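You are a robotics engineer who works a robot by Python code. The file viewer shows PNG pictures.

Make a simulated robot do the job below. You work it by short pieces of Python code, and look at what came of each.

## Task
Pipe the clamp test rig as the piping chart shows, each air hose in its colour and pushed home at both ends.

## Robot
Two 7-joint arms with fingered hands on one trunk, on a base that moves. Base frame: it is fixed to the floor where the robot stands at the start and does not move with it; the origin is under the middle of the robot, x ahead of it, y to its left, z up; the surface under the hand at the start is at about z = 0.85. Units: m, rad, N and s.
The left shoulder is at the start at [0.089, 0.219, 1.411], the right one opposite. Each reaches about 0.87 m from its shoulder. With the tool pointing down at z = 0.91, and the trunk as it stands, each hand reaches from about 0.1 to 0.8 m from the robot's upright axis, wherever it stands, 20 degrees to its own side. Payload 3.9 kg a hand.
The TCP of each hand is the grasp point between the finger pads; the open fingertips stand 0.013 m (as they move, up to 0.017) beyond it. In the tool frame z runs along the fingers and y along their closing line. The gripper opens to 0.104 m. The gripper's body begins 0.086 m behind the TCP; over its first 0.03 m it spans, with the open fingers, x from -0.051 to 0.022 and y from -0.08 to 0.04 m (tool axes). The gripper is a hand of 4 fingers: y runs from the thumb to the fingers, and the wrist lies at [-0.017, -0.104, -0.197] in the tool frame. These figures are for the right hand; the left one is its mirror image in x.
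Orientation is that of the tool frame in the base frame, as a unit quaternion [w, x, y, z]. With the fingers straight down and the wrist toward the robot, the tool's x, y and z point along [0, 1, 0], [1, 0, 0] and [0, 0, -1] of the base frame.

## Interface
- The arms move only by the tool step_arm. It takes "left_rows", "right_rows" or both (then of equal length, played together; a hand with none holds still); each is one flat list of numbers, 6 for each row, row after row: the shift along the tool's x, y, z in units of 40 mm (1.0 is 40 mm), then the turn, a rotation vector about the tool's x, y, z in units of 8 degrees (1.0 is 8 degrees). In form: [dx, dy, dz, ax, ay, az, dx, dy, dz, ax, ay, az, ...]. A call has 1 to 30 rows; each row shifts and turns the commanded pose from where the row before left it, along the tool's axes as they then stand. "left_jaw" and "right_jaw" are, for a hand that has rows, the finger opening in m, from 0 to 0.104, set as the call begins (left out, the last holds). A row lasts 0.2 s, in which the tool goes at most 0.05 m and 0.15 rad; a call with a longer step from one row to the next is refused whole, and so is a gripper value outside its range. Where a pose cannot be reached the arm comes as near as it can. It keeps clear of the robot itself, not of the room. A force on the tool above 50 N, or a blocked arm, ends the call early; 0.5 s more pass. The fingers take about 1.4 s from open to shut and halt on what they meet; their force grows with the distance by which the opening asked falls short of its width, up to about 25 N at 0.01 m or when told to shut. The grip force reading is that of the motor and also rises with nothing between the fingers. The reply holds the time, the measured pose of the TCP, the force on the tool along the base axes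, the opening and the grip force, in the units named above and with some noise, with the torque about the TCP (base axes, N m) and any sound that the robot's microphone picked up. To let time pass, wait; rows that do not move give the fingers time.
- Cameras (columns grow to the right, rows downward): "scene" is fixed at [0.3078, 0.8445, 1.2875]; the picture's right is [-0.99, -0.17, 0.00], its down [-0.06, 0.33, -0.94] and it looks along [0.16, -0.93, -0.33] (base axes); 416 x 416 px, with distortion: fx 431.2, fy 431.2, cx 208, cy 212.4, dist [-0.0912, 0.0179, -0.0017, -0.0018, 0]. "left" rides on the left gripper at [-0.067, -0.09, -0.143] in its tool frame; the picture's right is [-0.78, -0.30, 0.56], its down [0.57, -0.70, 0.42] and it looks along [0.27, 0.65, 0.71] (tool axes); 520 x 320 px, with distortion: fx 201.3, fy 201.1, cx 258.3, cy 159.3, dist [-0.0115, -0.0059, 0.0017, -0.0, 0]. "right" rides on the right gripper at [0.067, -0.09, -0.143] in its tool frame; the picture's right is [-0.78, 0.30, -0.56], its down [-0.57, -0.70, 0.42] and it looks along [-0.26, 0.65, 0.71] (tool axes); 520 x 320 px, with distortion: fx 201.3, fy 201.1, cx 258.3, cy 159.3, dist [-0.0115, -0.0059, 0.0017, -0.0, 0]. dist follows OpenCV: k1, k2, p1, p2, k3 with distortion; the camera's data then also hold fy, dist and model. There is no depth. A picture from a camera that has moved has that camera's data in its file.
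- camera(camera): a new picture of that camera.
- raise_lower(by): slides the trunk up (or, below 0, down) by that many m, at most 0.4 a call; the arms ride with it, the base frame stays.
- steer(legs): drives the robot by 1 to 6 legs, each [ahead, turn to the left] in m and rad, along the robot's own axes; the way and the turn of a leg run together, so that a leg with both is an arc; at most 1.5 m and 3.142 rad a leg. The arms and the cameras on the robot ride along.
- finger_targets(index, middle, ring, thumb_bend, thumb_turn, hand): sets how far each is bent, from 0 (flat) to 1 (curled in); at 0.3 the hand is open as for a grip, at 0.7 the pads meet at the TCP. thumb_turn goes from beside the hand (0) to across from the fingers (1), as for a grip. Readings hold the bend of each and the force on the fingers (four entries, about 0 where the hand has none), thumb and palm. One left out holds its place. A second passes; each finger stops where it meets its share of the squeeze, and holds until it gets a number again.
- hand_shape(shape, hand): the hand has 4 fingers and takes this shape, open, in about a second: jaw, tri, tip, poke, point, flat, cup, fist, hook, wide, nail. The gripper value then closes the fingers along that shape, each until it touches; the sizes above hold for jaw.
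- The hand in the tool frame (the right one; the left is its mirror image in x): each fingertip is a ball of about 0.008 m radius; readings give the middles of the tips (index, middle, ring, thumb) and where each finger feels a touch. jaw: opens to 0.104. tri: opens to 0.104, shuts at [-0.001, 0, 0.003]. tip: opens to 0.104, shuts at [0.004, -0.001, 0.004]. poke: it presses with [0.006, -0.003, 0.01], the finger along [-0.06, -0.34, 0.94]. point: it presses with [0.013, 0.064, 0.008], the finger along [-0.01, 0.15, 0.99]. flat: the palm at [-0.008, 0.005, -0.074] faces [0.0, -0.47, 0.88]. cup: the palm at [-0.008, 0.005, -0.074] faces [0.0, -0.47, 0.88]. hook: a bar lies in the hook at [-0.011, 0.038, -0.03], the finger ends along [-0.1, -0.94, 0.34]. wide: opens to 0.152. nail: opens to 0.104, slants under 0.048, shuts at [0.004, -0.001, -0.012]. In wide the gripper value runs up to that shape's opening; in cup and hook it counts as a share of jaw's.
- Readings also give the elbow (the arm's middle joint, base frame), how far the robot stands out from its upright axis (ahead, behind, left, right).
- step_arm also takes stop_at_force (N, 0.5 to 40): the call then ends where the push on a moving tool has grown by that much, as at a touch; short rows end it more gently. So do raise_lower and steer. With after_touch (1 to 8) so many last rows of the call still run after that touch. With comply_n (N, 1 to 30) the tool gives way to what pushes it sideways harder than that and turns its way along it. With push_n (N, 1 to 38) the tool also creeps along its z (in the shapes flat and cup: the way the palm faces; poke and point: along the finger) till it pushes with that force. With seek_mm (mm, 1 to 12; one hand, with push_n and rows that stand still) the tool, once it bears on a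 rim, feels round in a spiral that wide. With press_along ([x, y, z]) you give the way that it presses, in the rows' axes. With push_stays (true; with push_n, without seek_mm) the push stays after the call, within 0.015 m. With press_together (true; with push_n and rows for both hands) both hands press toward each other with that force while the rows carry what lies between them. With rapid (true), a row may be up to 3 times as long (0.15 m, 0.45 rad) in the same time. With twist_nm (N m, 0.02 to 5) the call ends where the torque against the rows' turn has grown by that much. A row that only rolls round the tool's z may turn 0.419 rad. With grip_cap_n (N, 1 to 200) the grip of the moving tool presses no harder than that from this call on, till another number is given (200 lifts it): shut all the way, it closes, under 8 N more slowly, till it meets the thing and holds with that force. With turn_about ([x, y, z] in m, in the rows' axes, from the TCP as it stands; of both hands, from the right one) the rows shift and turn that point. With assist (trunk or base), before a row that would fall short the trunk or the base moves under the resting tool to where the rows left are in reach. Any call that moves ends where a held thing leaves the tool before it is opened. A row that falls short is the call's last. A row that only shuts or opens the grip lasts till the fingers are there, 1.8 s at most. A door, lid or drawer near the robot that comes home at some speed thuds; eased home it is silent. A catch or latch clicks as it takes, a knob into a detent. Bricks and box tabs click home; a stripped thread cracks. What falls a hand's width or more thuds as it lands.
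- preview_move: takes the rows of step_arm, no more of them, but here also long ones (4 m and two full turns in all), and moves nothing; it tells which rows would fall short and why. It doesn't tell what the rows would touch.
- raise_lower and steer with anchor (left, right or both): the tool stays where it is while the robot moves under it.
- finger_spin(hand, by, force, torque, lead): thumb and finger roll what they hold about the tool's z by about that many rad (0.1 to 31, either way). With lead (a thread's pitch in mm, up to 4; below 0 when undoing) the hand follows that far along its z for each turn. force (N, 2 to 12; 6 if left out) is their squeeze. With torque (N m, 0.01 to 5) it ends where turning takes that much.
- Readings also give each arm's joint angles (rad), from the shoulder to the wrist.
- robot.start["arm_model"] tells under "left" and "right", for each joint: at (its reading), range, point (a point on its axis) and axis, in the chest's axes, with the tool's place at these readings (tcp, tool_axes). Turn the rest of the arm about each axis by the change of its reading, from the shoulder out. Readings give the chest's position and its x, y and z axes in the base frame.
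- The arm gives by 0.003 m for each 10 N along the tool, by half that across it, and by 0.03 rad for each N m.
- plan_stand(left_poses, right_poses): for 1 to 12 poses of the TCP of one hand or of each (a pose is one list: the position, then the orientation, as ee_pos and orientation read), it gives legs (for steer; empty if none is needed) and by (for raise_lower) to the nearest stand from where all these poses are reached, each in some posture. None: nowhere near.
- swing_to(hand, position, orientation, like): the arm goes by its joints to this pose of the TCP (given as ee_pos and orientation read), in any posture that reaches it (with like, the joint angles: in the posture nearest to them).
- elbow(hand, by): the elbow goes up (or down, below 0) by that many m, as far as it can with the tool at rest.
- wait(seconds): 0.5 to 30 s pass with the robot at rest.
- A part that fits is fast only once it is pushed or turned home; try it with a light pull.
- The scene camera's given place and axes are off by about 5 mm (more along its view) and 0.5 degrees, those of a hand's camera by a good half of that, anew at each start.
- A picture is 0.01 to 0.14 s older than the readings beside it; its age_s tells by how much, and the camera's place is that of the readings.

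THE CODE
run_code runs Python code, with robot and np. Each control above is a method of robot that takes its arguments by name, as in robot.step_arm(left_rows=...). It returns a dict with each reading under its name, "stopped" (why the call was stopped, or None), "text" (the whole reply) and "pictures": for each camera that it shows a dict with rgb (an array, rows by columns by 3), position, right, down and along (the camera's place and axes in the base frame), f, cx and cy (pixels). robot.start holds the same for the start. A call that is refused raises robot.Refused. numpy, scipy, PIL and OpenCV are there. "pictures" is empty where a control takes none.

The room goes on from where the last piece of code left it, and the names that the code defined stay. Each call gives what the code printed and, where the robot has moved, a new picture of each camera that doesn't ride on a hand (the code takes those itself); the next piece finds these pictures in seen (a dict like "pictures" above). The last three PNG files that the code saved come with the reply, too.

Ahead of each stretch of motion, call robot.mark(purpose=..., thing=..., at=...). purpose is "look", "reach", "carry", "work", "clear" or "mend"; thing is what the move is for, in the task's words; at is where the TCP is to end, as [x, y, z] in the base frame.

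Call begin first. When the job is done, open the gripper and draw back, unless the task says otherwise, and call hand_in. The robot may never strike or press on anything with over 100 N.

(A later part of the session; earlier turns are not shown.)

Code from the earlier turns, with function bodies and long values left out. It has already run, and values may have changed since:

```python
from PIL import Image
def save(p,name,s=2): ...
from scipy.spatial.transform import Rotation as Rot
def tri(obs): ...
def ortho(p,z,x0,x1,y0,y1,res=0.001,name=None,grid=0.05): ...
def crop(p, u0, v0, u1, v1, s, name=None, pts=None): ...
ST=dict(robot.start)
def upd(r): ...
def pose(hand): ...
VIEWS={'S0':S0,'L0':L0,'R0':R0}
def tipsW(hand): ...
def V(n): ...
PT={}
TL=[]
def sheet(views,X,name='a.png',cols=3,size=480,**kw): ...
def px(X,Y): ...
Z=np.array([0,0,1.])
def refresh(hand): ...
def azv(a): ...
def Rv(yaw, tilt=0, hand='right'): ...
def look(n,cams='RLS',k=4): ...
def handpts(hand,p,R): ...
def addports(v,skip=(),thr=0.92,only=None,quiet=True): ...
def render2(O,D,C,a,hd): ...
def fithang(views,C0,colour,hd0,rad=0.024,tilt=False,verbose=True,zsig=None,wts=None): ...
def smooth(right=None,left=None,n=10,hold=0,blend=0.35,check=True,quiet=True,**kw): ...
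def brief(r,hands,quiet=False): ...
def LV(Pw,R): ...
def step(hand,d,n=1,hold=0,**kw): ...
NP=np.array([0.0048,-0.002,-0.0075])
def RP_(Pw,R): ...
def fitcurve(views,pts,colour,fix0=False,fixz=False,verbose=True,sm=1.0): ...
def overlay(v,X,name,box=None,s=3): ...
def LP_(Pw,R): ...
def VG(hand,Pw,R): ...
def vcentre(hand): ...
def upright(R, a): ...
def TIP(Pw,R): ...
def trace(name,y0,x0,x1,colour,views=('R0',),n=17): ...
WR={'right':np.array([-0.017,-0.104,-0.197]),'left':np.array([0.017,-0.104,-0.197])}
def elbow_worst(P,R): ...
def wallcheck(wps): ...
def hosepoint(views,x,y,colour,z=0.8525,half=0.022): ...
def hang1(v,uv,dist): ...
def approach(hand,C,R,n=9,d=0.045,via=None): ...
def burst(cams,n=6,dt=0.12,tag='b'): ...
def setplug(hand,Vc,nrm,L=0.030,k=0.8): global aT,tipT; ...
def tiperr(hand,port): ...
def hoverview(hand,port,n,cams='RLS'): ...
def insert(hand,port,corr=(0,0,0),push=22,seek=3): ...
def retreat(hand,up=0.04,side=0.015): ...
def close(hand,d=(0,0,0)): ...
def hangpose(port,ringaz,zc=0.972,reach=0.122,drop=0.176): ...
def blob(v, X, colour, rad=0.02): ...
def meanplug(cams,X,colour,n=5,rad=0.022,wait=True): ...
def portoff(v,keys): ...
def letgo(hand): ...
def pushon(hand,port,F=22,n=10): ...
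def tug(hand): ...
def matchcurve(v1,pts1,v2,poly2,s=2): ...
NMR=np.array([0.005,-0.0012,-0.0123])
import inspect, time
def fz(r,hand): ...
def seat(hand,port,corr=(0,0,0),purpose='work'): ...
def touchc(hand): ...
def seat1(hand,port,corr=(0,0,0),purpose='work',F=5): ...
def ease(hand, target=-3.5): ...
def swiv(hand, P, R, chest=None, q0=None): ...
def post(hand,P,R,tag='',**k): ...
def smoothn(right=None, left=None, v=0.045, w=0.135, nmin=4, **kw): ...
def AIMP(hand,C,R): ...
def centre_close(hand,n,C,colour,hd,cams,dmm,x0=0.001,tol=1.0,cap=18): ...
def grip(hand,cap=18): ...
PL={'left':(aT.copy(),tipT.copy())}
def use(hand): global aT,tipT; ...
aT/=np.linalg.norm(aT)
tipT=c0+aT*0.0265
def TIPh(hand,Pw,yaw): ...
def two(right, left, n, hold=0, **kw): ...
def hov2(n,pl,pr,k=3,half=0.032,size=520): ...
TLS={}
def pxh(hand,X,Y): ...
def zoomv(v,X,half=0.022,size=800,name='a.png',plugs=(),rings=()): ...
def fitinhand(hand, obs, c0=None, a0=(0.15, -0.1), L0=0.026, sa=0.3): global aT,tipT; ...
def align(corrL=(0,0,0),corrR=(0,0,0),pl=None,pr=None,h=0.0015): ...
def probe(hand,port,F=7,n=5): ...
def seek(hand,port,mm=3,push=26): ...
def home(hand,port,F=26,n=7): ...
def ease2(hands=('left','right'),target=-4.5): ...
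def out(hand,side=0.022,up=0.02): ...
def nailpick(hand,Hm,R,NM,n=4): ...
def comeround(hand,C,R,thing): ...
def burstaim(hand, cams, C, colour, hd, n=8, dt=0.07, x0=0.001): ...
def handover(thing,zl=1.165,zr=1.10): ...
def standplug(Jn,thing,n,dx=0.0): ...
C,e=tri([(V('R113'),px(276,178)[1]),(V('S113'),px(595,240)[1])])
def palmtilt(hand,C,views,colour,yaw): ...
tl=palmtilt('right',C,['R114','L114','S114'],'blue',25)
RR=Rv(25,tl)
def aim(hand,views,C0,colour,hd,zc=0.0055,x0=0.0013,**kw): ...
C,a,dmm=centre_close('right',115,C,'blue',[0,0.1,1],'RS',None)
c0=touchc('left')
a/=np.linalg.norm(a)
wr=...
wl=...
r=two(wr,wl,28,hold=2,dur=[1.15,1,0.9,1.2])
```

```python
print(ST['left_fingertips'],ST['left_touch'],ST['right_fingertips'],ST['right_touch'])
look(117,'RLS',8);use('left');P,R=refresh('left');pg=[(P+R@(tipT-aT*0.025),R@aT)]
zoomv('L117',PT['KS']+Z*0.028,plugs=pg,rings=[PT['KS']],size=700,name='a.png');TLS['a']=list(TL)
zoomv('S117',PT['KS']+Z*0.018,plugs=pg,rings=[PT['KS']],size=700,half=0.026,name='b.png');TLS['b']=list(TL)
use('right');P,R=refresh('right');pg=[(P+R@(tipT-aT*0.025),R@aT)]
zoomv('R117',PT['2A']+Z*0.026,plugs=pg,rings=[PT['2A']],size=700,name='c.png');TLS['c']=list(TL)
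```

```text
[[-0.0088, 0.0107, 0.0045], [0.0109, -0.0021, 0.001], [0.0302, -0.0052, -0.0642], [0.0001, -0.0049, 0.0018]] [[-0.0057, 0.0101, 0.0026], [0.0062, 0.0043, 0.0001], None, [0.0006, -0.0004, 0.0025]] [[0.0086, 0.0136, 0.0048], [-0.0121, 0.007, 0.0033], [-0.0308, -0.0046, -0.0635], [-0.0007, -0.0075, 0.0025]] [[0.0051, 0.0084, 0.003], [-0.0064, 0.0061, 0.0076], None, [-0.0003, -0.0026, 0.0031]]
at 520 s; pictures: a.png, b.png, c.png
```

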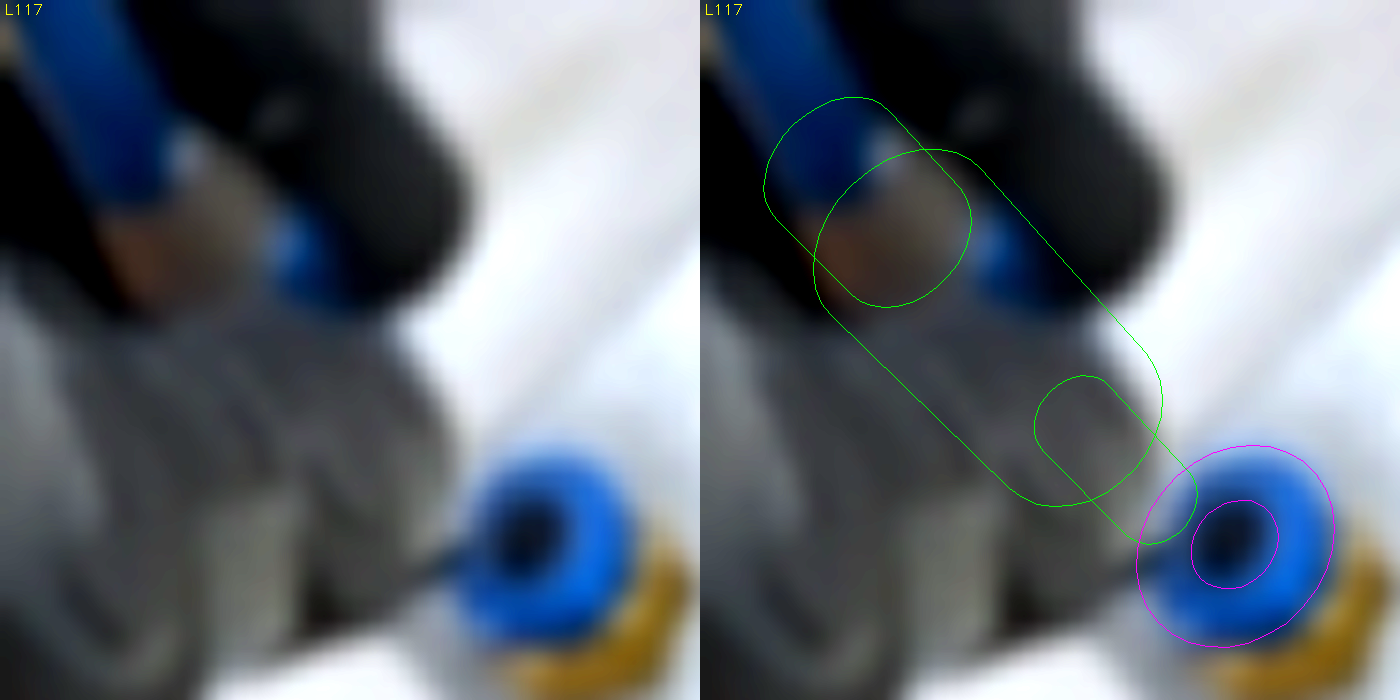

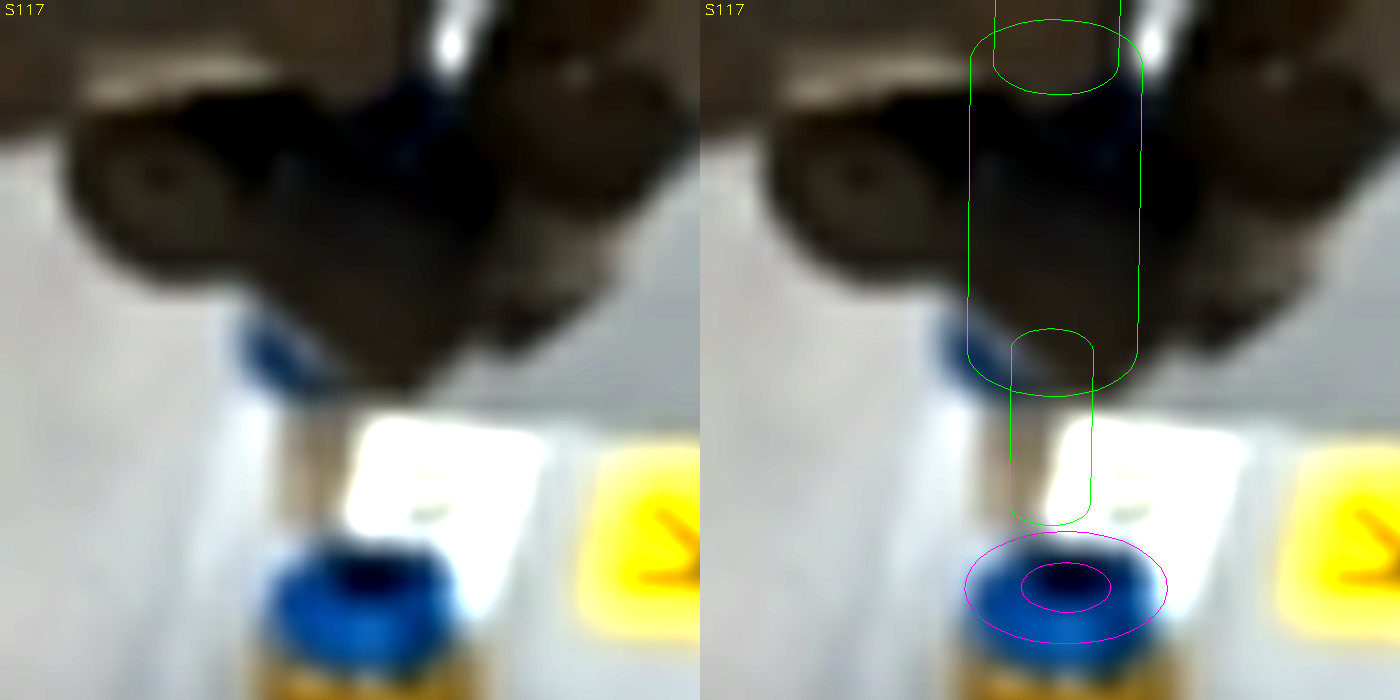

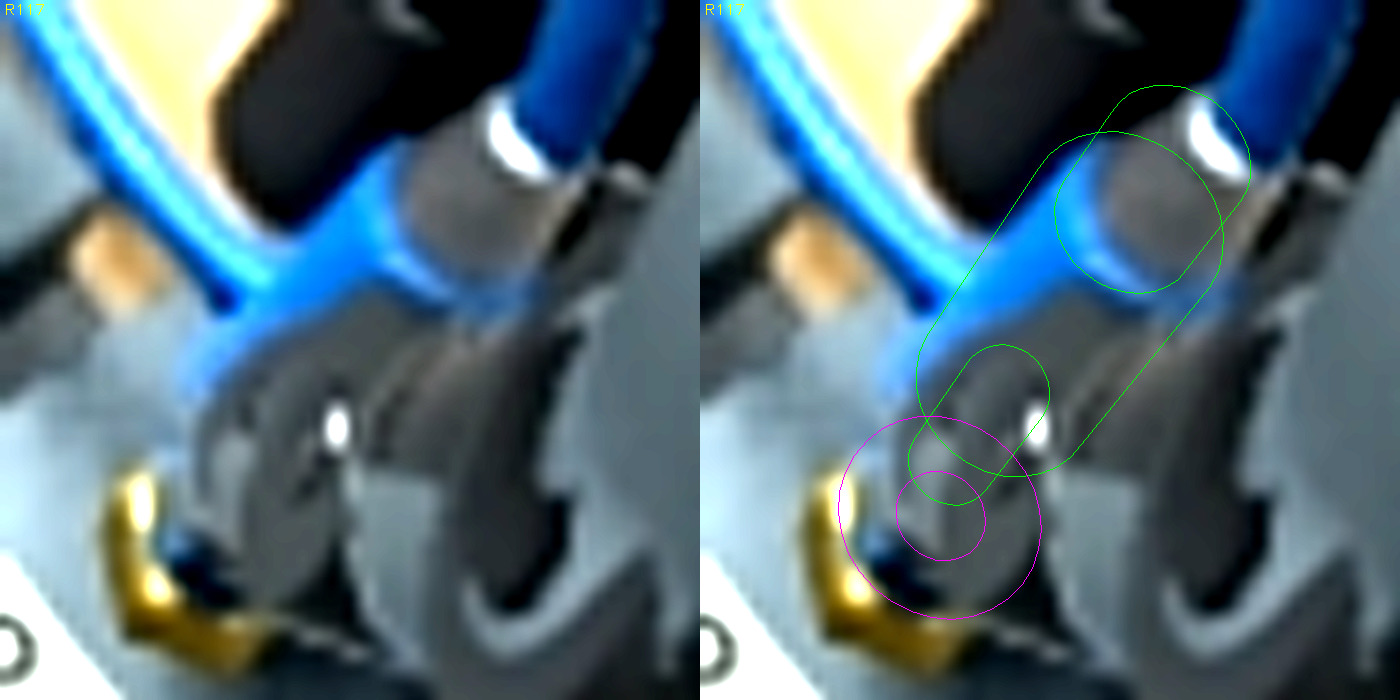

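```python
def Q(k,X,Y,s): return (*pxh(k,X,Y),s)
fitinhand('left',[Q('a',135,178,0.046),Q('a',305,207,'e'),Q('a',352,290,'e'),Q('b',314,440,'a'),Q('b',312,508,0.001),Q('b',240,340,'e')],a0=(0.25,-0.05),L0=0.027)
P,R=pose('left');print((tiperr('left','KS')*1000).round(1),R@aT);pg=[(P+R@(tipT-aT*0.025),R@aT)]
zoomv('L117',PT['KS']+Z*0.028,plugs=pg,rings=[PT['KS']],size=500,name='a.png');A=np.array(Image.open('a.png'))[:,500:]
zoomv('S117',PT['KS']+Z*0.018,plugs=pg,rings=[PT['KS']],size=500,half=0.026,name='a.png');B=np.array(Image.open('a.png'))[:,500:]
fitinhand('right',[Q('c',532,137,0.046),Q('c',372,163,'e'),Q('c',292,245,'e'),Q('c',192,345,'e'),Q('right',1347,262,0.013)],a0=(-0.25,0.0),L0=0.0255,sa=0.15)
P,R=pose('right');print((tiperr('right','2A')*1000).round(1),R@aT);pg=[(P+R@(tipT-aT*0.025),R@aT)]
zoomv('R117',PT['2A']+Z*0.026,plugs=pg,rings=[PT['2A']],size=500,name='a.png');Cc=np.array(Image.open('a.png'))[:,500:]
Image.fromarray(np.hstack([A,B,Cc])).save('a.png')
```

```text
c0 [-0.3  6.   1.7] x [ 0.25 -0.05 27.6   1.15 -0.19] res [ 0.3 -0.2  0.4 -1.  -0.2 -0.2 -0.2  0.1] tip [ 7.5  4.5 28.5]
[3.6 4.  8.3] [ 0.0845  0.042  -0.9955]
  c0 [-0.1  4.1  4.6] x [-0.12 -0.19 25.36  0.2  -0.14] res [ 0.2  0.3 -0.5 -0.2  0.4 -0.7 -0. ] tip [-2.9 -0.7 29.3]
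[-7.1  2.8  8.2] [-0.2266  0.0498 -0.9727]
at 520 s; pictures: a.png
```

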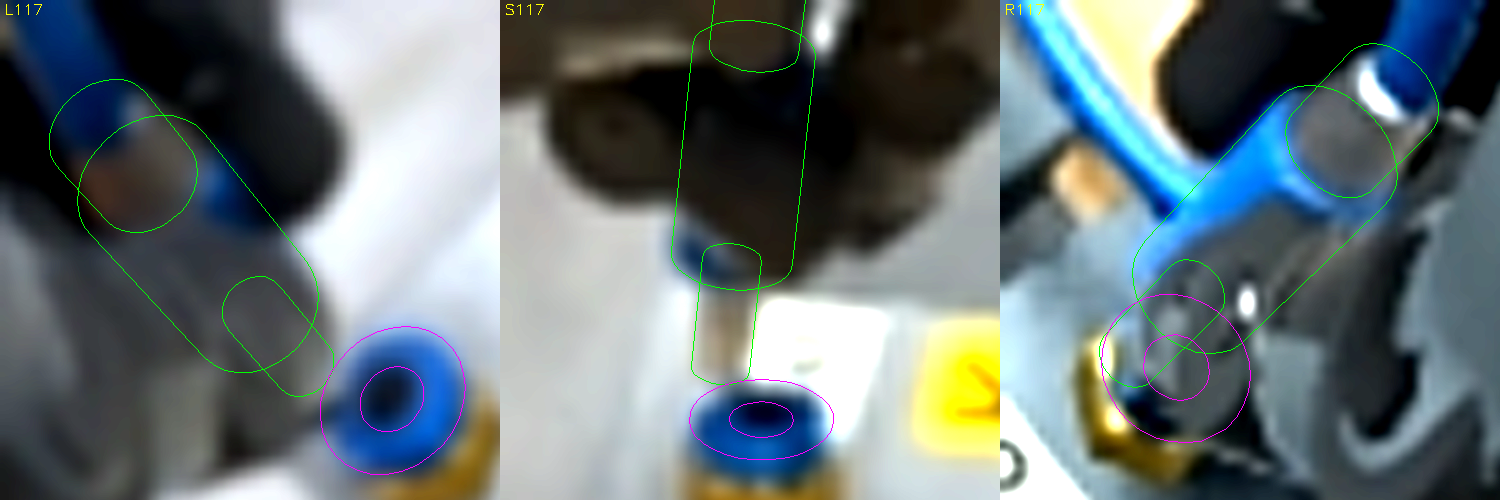

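```python
align(pl='KS',pr='2A',h=0.002)
dz=probe('left','KS')
if dz<-3: print(home('left','KS'))
look(118,'RLS',4);use('right');P,R=refresh('right');pg=[(P+R@(tipT-aT*0.025),R@aT)]
zoomv('R118',PT['2A']+Z*0.022,plugs=pg,rings=[PT['2A']],size=600,name='a.png')
use('left');P,R=refresh('left');zoomv('S118',PT['KS']+Z*0.014,plugs=[(P+R@(tipT-aT*0.025),R@aT)],rings=[PT['KS']],size=500,half=0.026,name='b.png')
```

```text
left tip-port mm [-0.2  0.8  4.3]
   right tip-port mm [-0.4 -1.5  1.9]
  522.5 left [0.3871, 0.2802, 0.9407] F [-0.2, -0.2, 4.9] open 0.0 grip 18.1 ff [14.0, 12.2, 0.0, 0.0, 15.3, 0.1]
  dt 1.3 tip-port mm [-1.6 -1.7 -2.6]
   mean F [-0.19, 0.04, 2.85] touch centre [0.2 6.6 1.9]
at 523 s; pictures: scene, a.png, b.png
```

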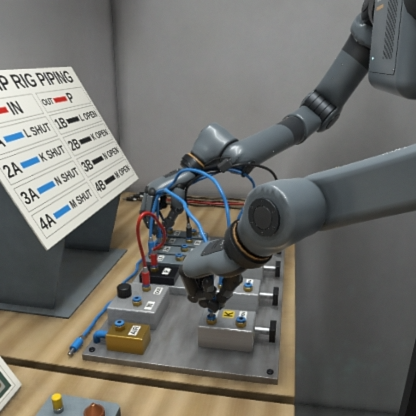

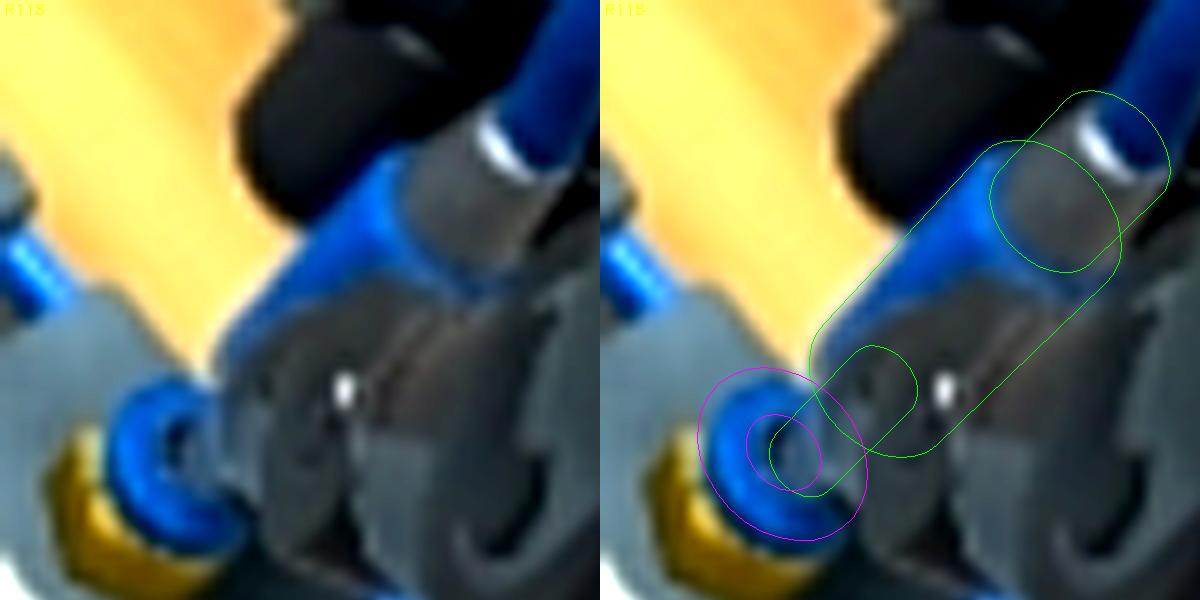

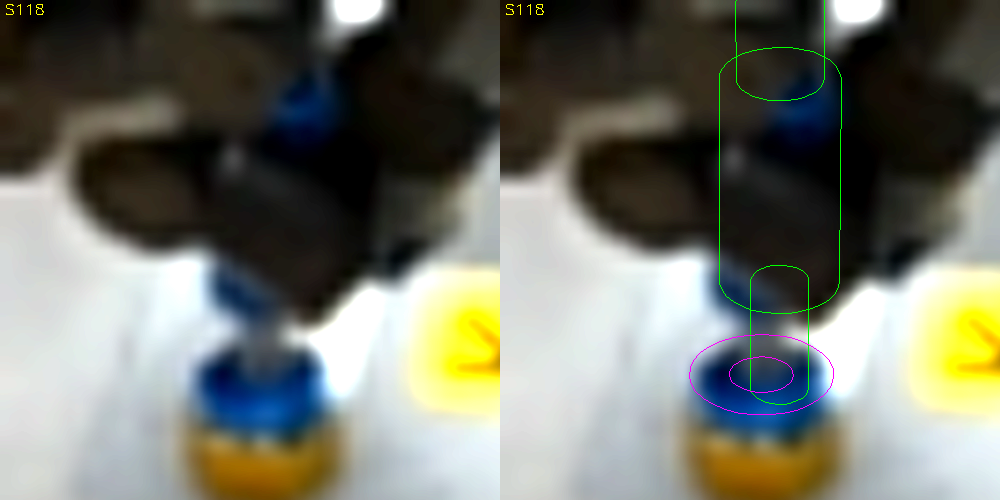

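```python
dz=probe('left','KS',F=10,n=3)
if dz<-4: okL=home('left','KS');print(okL)
step('right',[0.0004,0.0013,0]);dz=probe('right','2A')
if dz<-3: okR=home('right','2A');print(okR)
```

```text
523.4 left [0.3866, 0.2799, 0.9369] F [-1.5, 0.6, 6.4] open 0.0 grip 18.4 ff [13.0, 11.8, 0.0, 0.0, 15.7, 0.0]
  dt 0.9 tip-port mm [-2.  -0.5 -5.5]
   mean F [-1.56, -0.05, 4.76] touch centre [0.6 7.4 0.8]
  >> ['heard: snap']
  525.1 left [0.3865, 0.2803, 0.9271] F [-6.3, 3.2, 22.3] open 0.0 grip 18.1 ff [14.6, 16.6, 0.0, 0.0, 19.6, 0.0]
  tip-port mm [ -1.3  -2.  -15.8]
True
  525.6 right [0.5467, 0.0123, 0.9429] F [1.5, 0.5, 3.0] open 0.0047 grip 18.0 ff [11.0, 9.8, 0.0, 0.0, 15.5, 0.0]
  526.8 right [0.546, 0.013, 0.9414] F [-0.3, 0.5, 6.0] open 0.0048 grip 17.6 ff [11.3, 11.0, 0.1, 0.1, 16.4, 0.0]
  dt 1.2 tip-port mm [-2.3 -0.3  1.1]
   mean F [0.12, 0.18, 3.51] touch centre [-0.3  5.2  4.7]
at 527 s; pictures: scene
```

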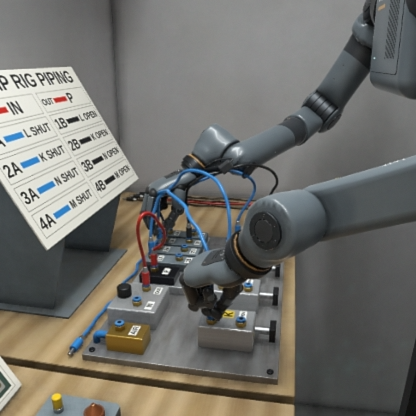

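```python
look(119,'RLS',4);use('right');P,R=refresh('right');pg=[(P+R@(tipT-aT*0.025),R@aT)];print((tiperr('right','2A')*1000).round(1),ST['right_wrist_torque'])
zoomv('R119',PT['2A']+Z*0.02,plugs=pg,rings=[PT['2A']],size=600,name='a.png');save(VIEWS['L119'],'b.png',2);crop(VIEWS['S119'],120,110,300,290,5,'c.png');
```

```text
[-2.3 -0.3  1.1] [-0.16, 0.1, -0.05]
at 527 s; pictures: a.png, b.png, c.png
```

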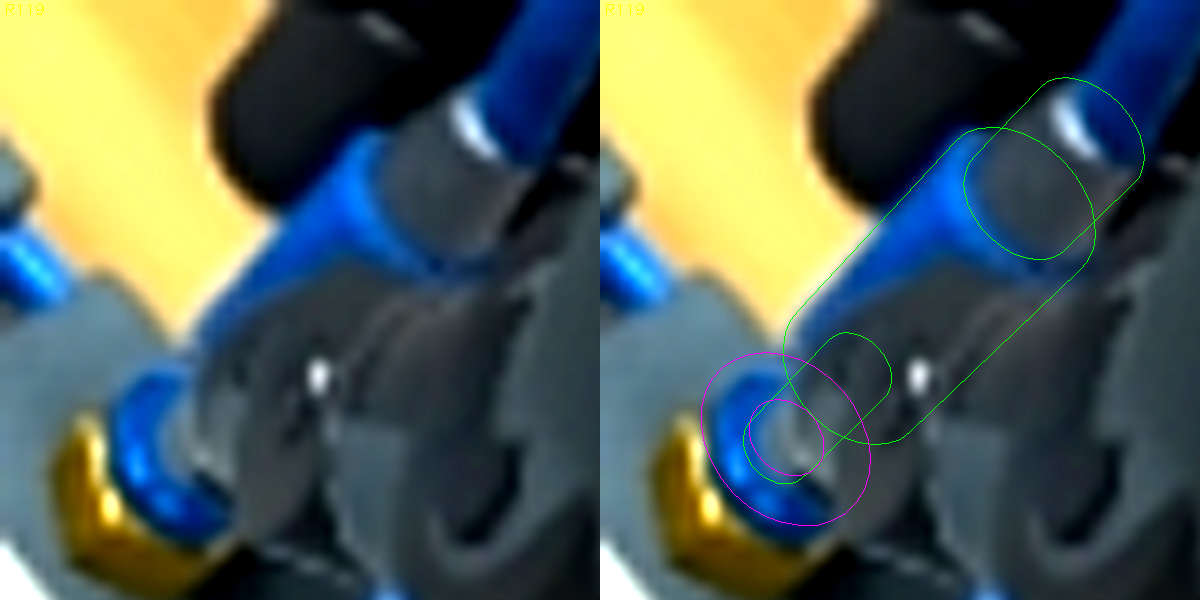

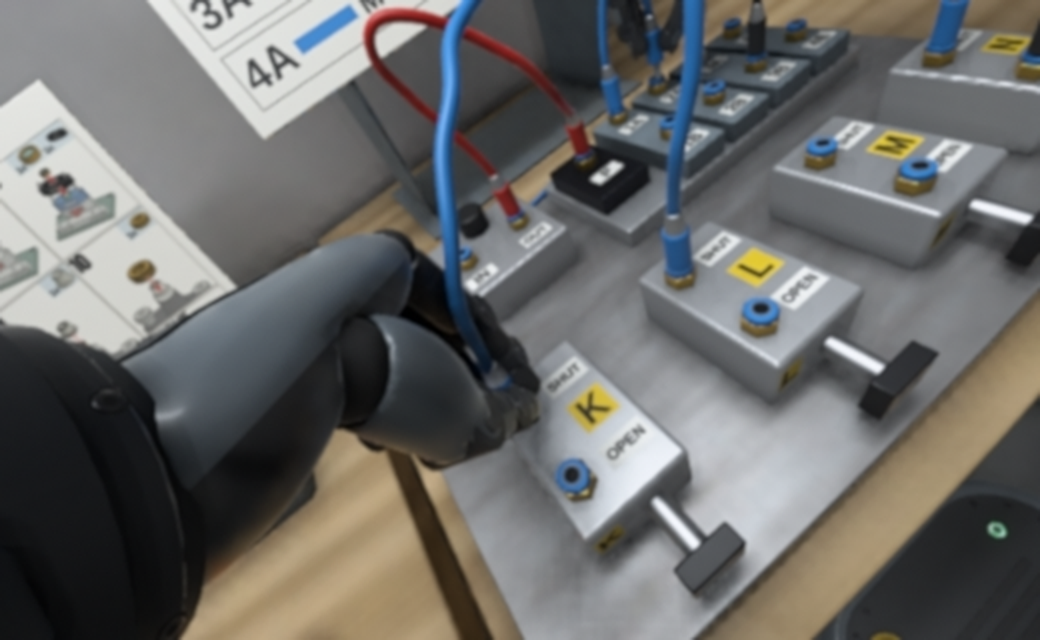

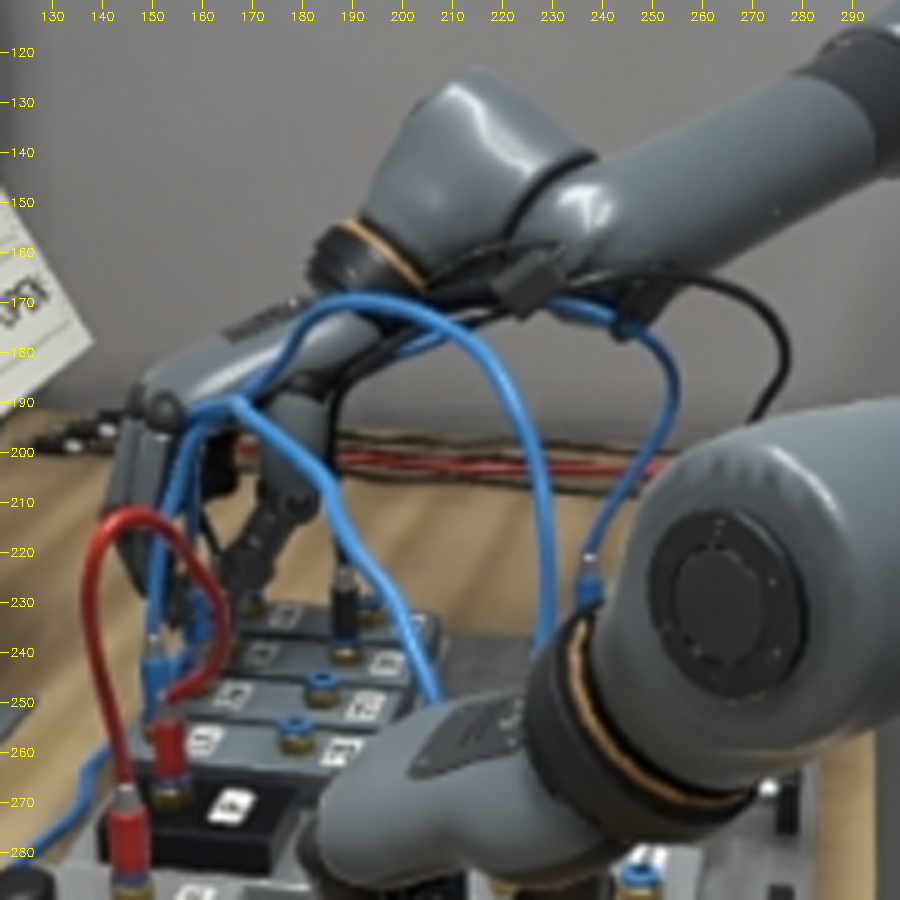

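```python
dz=probe('right','2A',F=11,n=4)
if dz<-2.5: okR=home('right','2A',F=28);print(okR)
```

```text
527.8 right [0.5475, 0.0127, 0.9401] F [0.7, 0.2, 10.8] open 0.0056 grip 17.5 ff [11.4, 10.7, 0.0, 0.1, 18.0, 0.1]
  dt 1.0 tip-port mm [-1.2 -0.1  0.5]
   mean F [0.18, -0.92, 9.33] touch centre [1.1 4.6 4.2]
at 528 s; pictures: scene
```

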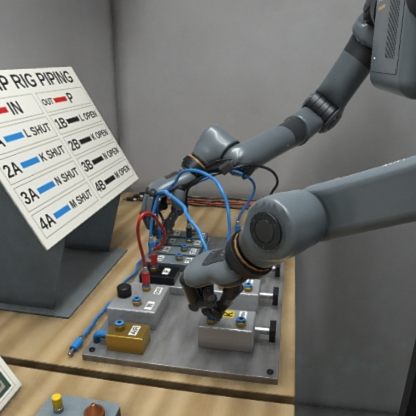

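```python
okR=seek('right','2A',mm=2.5,push=28);print(okR)
```

```text
>> ['the right tool went since the first touch: [-0.0022, -0.0015, -0.021]', 'heard: snap', 'stopped in row 5 (right hand): it sank and bears again, or is held from two sides; the commanded pose is now the measured one']
  534.8 right [0.5436, 0.0116, 0.9198] F [-3.8, -0.4, 6.8] open 0.0048 grip 17.9 ff [13.9, 10.2, 0.0, 0.0, 17.2, 0.0]
  dt 7.0 tip-port mm [ -2.9  -3.  -19.9] touch centre [-0.1  9.1  0.9]
True
at 535 s; pictures: scene
```

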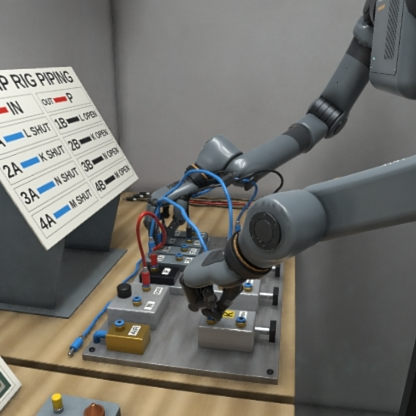

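```python
ok=ease2();print(ok);assert ok
robot.mark(purpose='clear',thing='blue hose 2A to K SHUT',at=[0.575,-0.02,1.15])
r=upd(robot.step_arm(left_rows=[0]*6,right_rows=[0]*6,left_jaw=0.028,right_jaw=0.028));brief(r,('left','right'))
look(120,'RL',2);sheet([('R120',PT['2A']+Z*0.02),('L120',PT['KS']+Z*0.02)],None,size=450,half=0.035,gain=1.5,plugs=[(PT['2A']+Z*0.0125,-Z),(PT['KS']+Z*0.0125,-Z)])
```

```text
left up 3.8 F -0.5 z 0.9269
   right up 4.7 F -0.7 z 0.9205
   left up 2.8 F -4.4 z 0.9272
   right up 2.4 F -3.6 z 0.9209
True
  539.0 left [0.3847, 0.2811, 0.9271] F [0.4, -0.5, 0.4] open 0.0298 grip 0.0 ff [0.0, 0.0, 0.1, 0.1, 0.1, 0.0]
  539.0 right [0.5442, 0.0102, 0.9209] F [0.6, 0.8, 2.4] open 0.0271 grip 0.1 ff [0.0, 0.0, 0.0, 0.0, 0.0, 0.1]
at 539 s; pictures: scene, a.png
```

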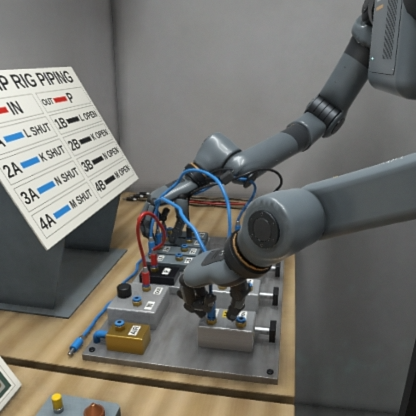

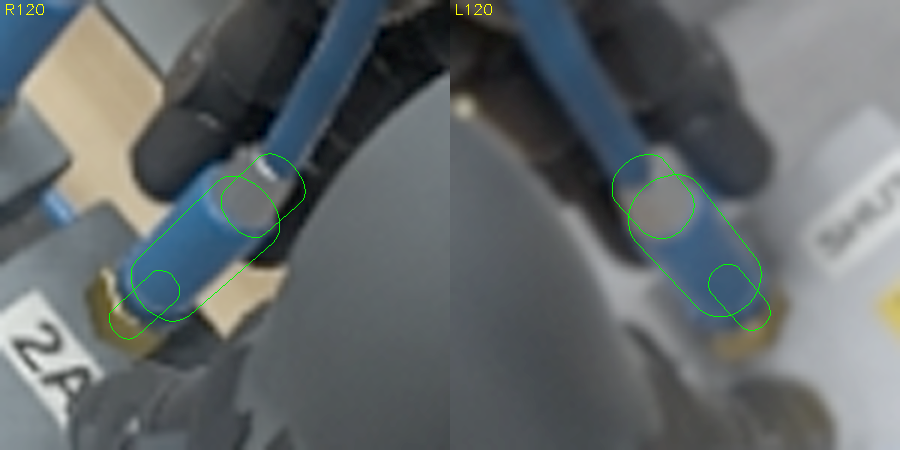

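```python
def Rq(yaw,tilt,pitch,hand='right'): return Rv(yaw,tilt,hand)@Rot.from_rotvec([np.radians(pitch),0,0]).as_matrix()
IT=np.array([0.012,0.059,0.003])
def FT(Pw,R): return np.array(Pw,float)-R@IT,R
Rk=Rq(-10,15,22);hov=FT([0.545,-0.4305,0.892],Rk)
wr=[out('right',0.006,0.03),VG('right',[0.56,0.005,1.09],Rq(22,-6,6)),VG('right',[0.585,-0.08,1.15],Rq(15,2,8)),VG('right',[0.575,-0.27,1.04],Rq(0,10,16)),hov]
wl=[out('left',0.022,0.022),VG('left',[0.415,0.305,1.03],Rv(-30,-10,'left')),VG('left',[0.455,0.27,1.13],Rv(-38,-6,'left')),VG('left',[0.485,0.17,1.175],Rv(-32,-5,'left')),VG('left',[0.50,0.06,1.175],Rv(-24,-5,'left'))]
robot.mark(purpose='reach',thing='black hose for 1B to L OPEN, to draw it from the wall',at=[float(x) for x in hov[0]])
print(hov[0],hov[0]+Rk@WR['right']);r=two(wr,wl,29,dur=[0.5,1,0.8,1.3,1.6],dry=True)
```

```text
[ 0.4913 -0.4263  0.9191] [ 0.4762 -0.382   1.1376]
   right max step 0.041 0.083
   worst elbow -0.472
   left max step 0.034 0.066
   plug distance [0.31 0.33 0.33 0.34 0.37 0.41 0.46 0.5  0.53 0.55]
every row is in reach
left fingertips at the last pose, as now bent (base frame): [[0.515, 0.041, 1.182], [0.524, 0.059, 1.18], [0.506, 0.093, 1.236], [0.478, 0.067, 1.182]]
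right fingertips at the last pose, as now bent (base frame): [[0.518, -0.425, 0.899], [0.514, -0.444, 0.904], [0.507, -0.445, 0.971], [0.477, -0.422, 0.917]]
at 539 s; pictures: scene
```

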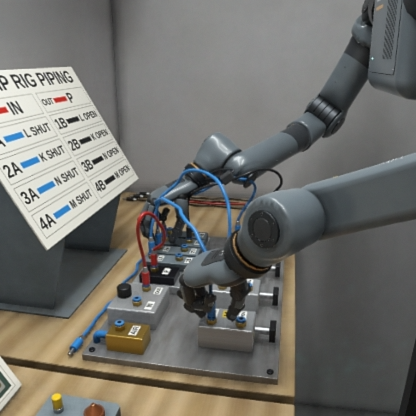

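```python
wr[3]=VG('right',[0.605,-0.27,1.02],Rq(0,10,18))
r=two(wr,wl,29,dur=[0.5,1,0.8,1.4,1.6],left_jaw=0.032)
r=upd(robot.hand_shape(shape='nail',hand='right'));print(r['stands out'],r['right_elbow'],r['right_fingertips']);refresh('right');print(tipsW('right'))
look(121,'RLS',3);save(VIEWS['R121'],'b.png',2);crop(VIEWS['S121'],100,110,310,340,4,'c.png')
im=ortho(V('R121'),0.8525,0.38,0.72,-0.55,-0.33,res=0.0004,name='a.png',grid=0.02)
```

```text
right max step 0.041 0.086
   worst elbow -0.472
   left max step 0.035 0.068
   plug distance [0.31 0.33 0.33 0.34 0.37 0.42 0.47 0.51 0.54 0.55]
  ELBOW near wall 0.533
  545.2 right [0.4982, -0.4275, 0.9123] F [0.8, 0.8, 0.1] open 0.0286 grip 0.1 ff [0.0, 0.1, 0.0, 0.1, 0.1, 0.1]
  545.2 left [0.4986, 0.059, 1.1835] F [0.6, -0.1, -0.1] open 0.0305 grip 0.1 ff [0.0, 0.1, 0.1, 0.0, 0.0, 0.0]
   err right [ 7.1 -0.5 -7.2]
   err left [-1.4 -1.   6.8]
[0.571, 0.235, 0.504, 0.533] [0.1561, -0.4558, 1.2483] [[0.0117, 0.0579, 0.0033], [-0.0116, -0.0028, -0.0442], [-0.0296, -0.007, -0.0538], [-0.0001, -0.059, 0.001]]
[[ 0.5518 -0.43    0.8858]
 [ 0.5115 -0.4301  0.9556]
 [ 0.5085 -0.4448  0.97  ]
 [ 0.4449 -0.4125  0.9314]]
at 546 s; pictures: scene, b.png, c.png, a.png
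```

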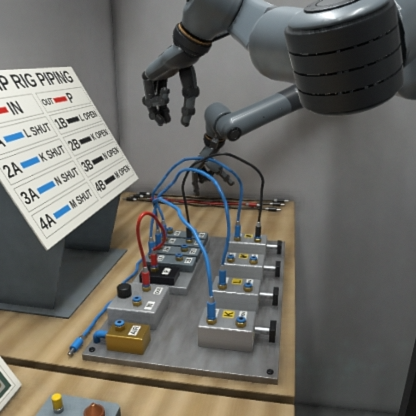

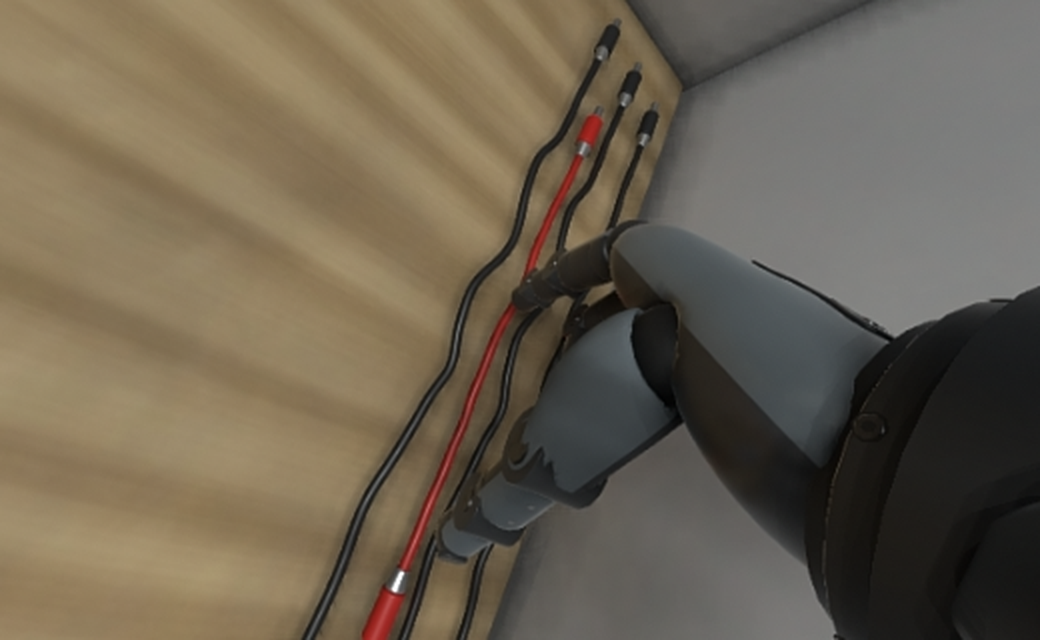

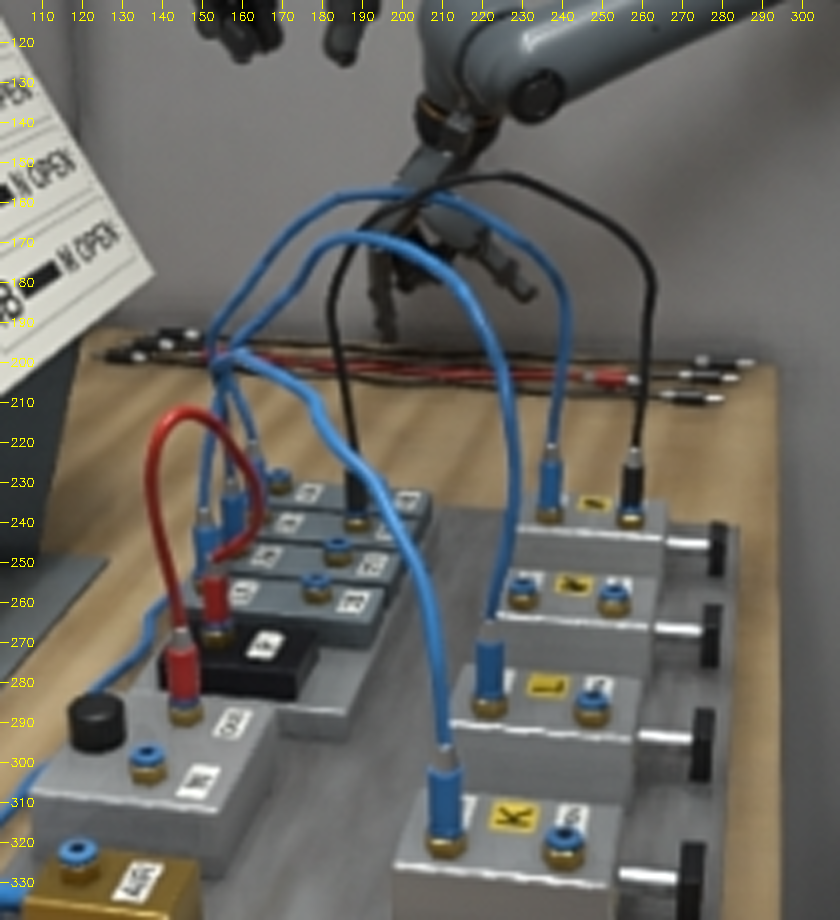

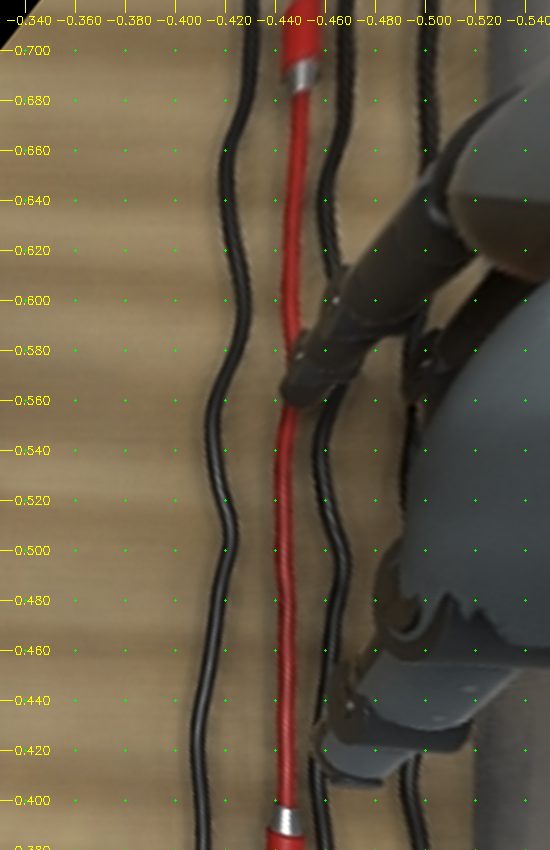

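```python
IT=np.array([0.0117,0.0579,0.0033])
def rake(x,y,R,thing,yto=-0.345,yawp=72,z=0.8592):
    robot.mark(purpose='work',thing=thing+' drawn away from the wall',at=[float(v) for v in FT([x,yto,z],R)[0]])
    smooth(right=[FT([x,y,z],R)],n=5,quiet=True);print('  tip',tipsW('right')[0],ST['right_force'],ST['stands out'][3])
    Rp=Rv(yawp);hov=(np.array([x,yto+0.006,0.8585+0.042])-Rp@NMR,Rp)
    smoothn(right=[FT([x,yto,z],R)],v=0.03)
    w=[FT([x+0.01,yto+0.004,z+0.03],R),hov];assert wallcheck(w)>-0.468
    robot.mark(purpose='reach',thing=thing,at=[float(v) for v in hov[0]])
    smoothn(right=w,v=0.035,w=0.14,hold=1)
rake(0.548,-0.4292,Rk,'black hose for 1B to L OPEN')
look(122,'RL',3);im=ortho(V('R122'),0.8525,0.32,0.76,-0.50,-0.26,res=0.0005,name='a.png',grid=0.02);save(VIEWS['L122'],'b.png',2)
```

```text
ELBOW near wall 0.522
  tip [ 0.5485 -0.4311  0.8598] [0.2, -0.4, 0.2] 0.522
  rows 6
  worst elbow y -0.462 wrist y -0.444 reach 0.499 0.604
  rows 23
at 554 s; pictures: scene, a.png, b.png
```

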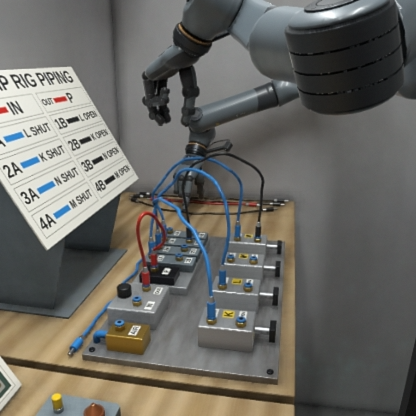

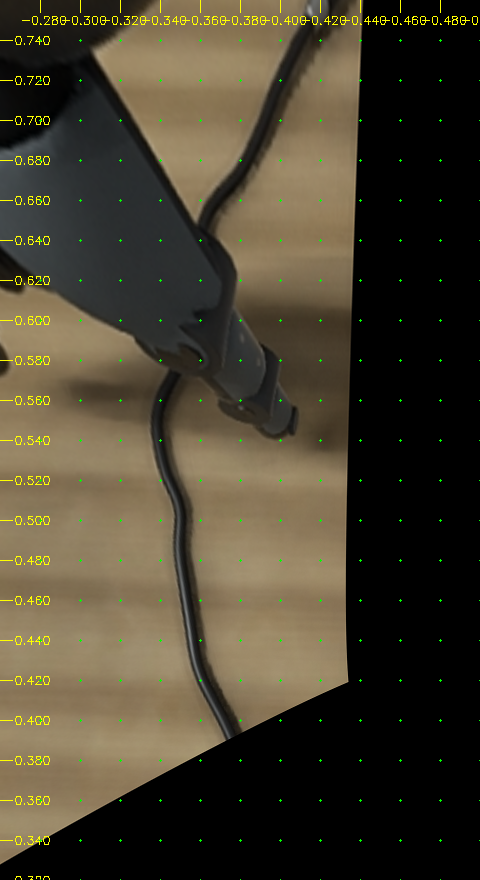

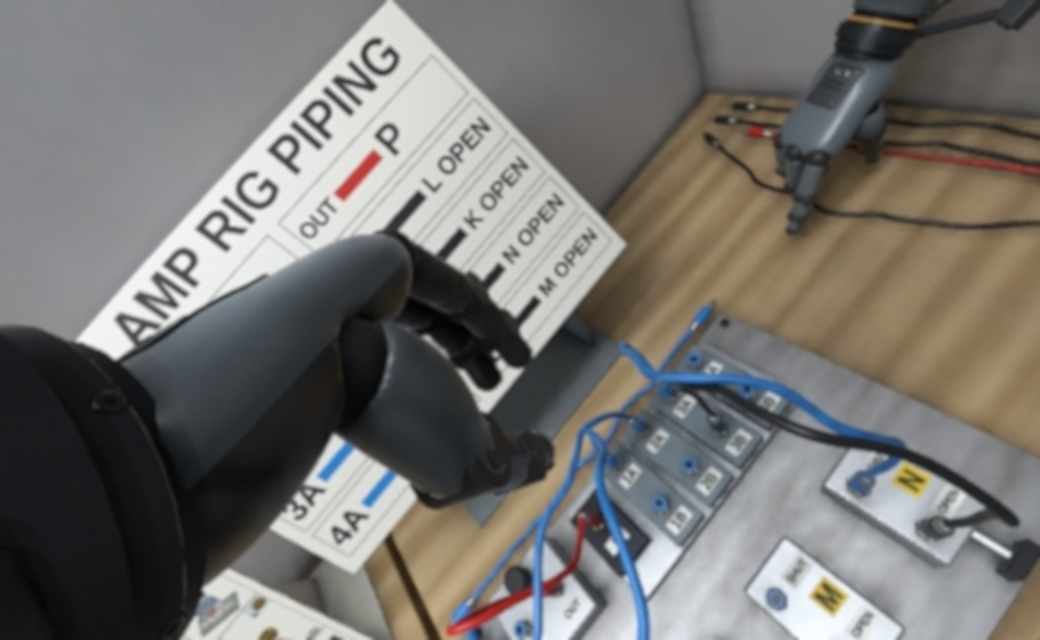

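```python
H,az=hosepoint(['R122'],0.548,-0.3395,'black',half=0.012);print(H,az);assert abs(H[1]+0.339)<0.003
def pick(H,yaw,thing,n):
    Hm=np.array([H[0],H[1],0.8585]);Rp=Rv(yaw)
    robot.mark(purpose='reach',thing=thing,at=[float(x) for x in Hm-Rp@NMR]);nailpick('right',Hm,Rp,NMR,n=7)
    robot.mark(purpose='carry',thing=thing,at=[0.51,-0.27,1.15]);step('right',[0,0.003,0.03],n=4)
    look(n,'RL',1);P,R=pose('right');sheet([f'R{n}',f'L{n}'],P+R@NP,size=400,half=0.08,gain=1.3)
pick(H,74,'black hose for 1B to L OPEN',123)
```

```text
[ 0.5481 -0.3383  0.8525] 3.125130286618286
  558.3 right [0.552, -0.3375, 0.8455] F [-0.4, 0.5, 1.7] open 0.014 grip 0.1 ff [0.1, 0.0, 0.0, 0.0, 2.1, 0.1]
  tips [[0.5484, -0.3217, 0.8582], [0.5476, -0.3514, 0.8592]] off [-0.   1.7  0.2]
  559.8 right [0.5537, -0.3359, 0.8459] F [-0.1, 0.8, 3.8] open 0.0003 grip 4.9 ff [1.3, 0.0, 0.0, 0.0, 1.8, 0.0]
  tip gap [0.0074 0.0163 0.0009]
  561.1 right [0.5512, -0.334, 0.8738] F [-0.4, 0.1, -0.5] open 0.0002 grip 5.2 ff [0.0, 0.0, 0.1, 0.1, 0.1, 0.1]
at 561 s; pictures: scene, a.png
```

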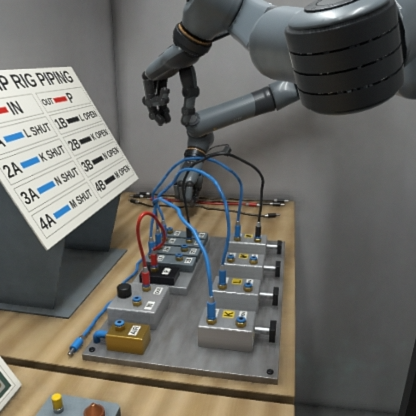

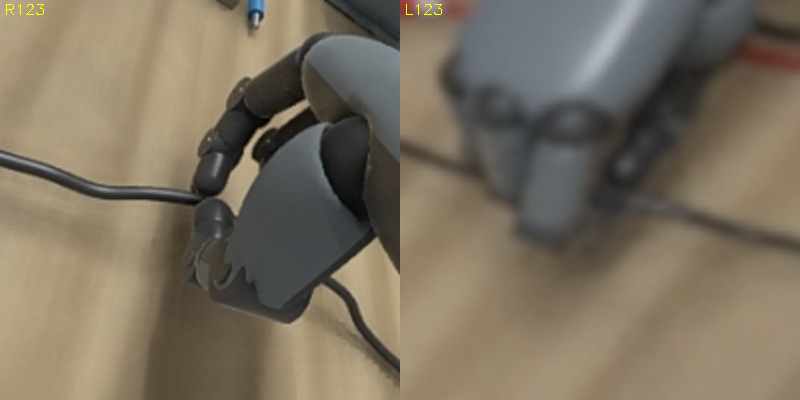

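```python
def present(n,yaw,colour,z=1.16,xy=(0.505,-0.275),drop=0.185,reach=0.122,az=57):
    wr=[RP_([0.555,-0.312,1.03],Rv(85)),RP_([xy[0],xy[1],z],Rv(yaw))];assert wallcheck(wr)>-0.463
    wl=[VG('left',[0.545,-0.10,1.155],Rv(-17,-6,'left'))]
    smoothn(right=wr,left=wl,v=0.036,w=0.11,hold=2)
    P,R=pose('right');Ce=P+R@NP+azv(az)*reach-Z*drop;time.sleep(2.0);look(n,'RLS',1)
    sheet([c+str(n) for c in 'RLS'],Ce,size=450,half=0.07,gain=1.3,rings=[Ce]);print(Ce);return Ce
Ce=present(124,130,'black')
```

```text
worst elbow y -0.451 wrist y -0.44 reach 0.528 0.609
  rows 23
  ELBOW near wall 0.523
  err left [ 3.5  0.1 -2. ] [ 0.2 -0.1  0.1]
[ 0.5726 -0.1714  0.9747]
at 570 s; pictures: scene, a.png
```

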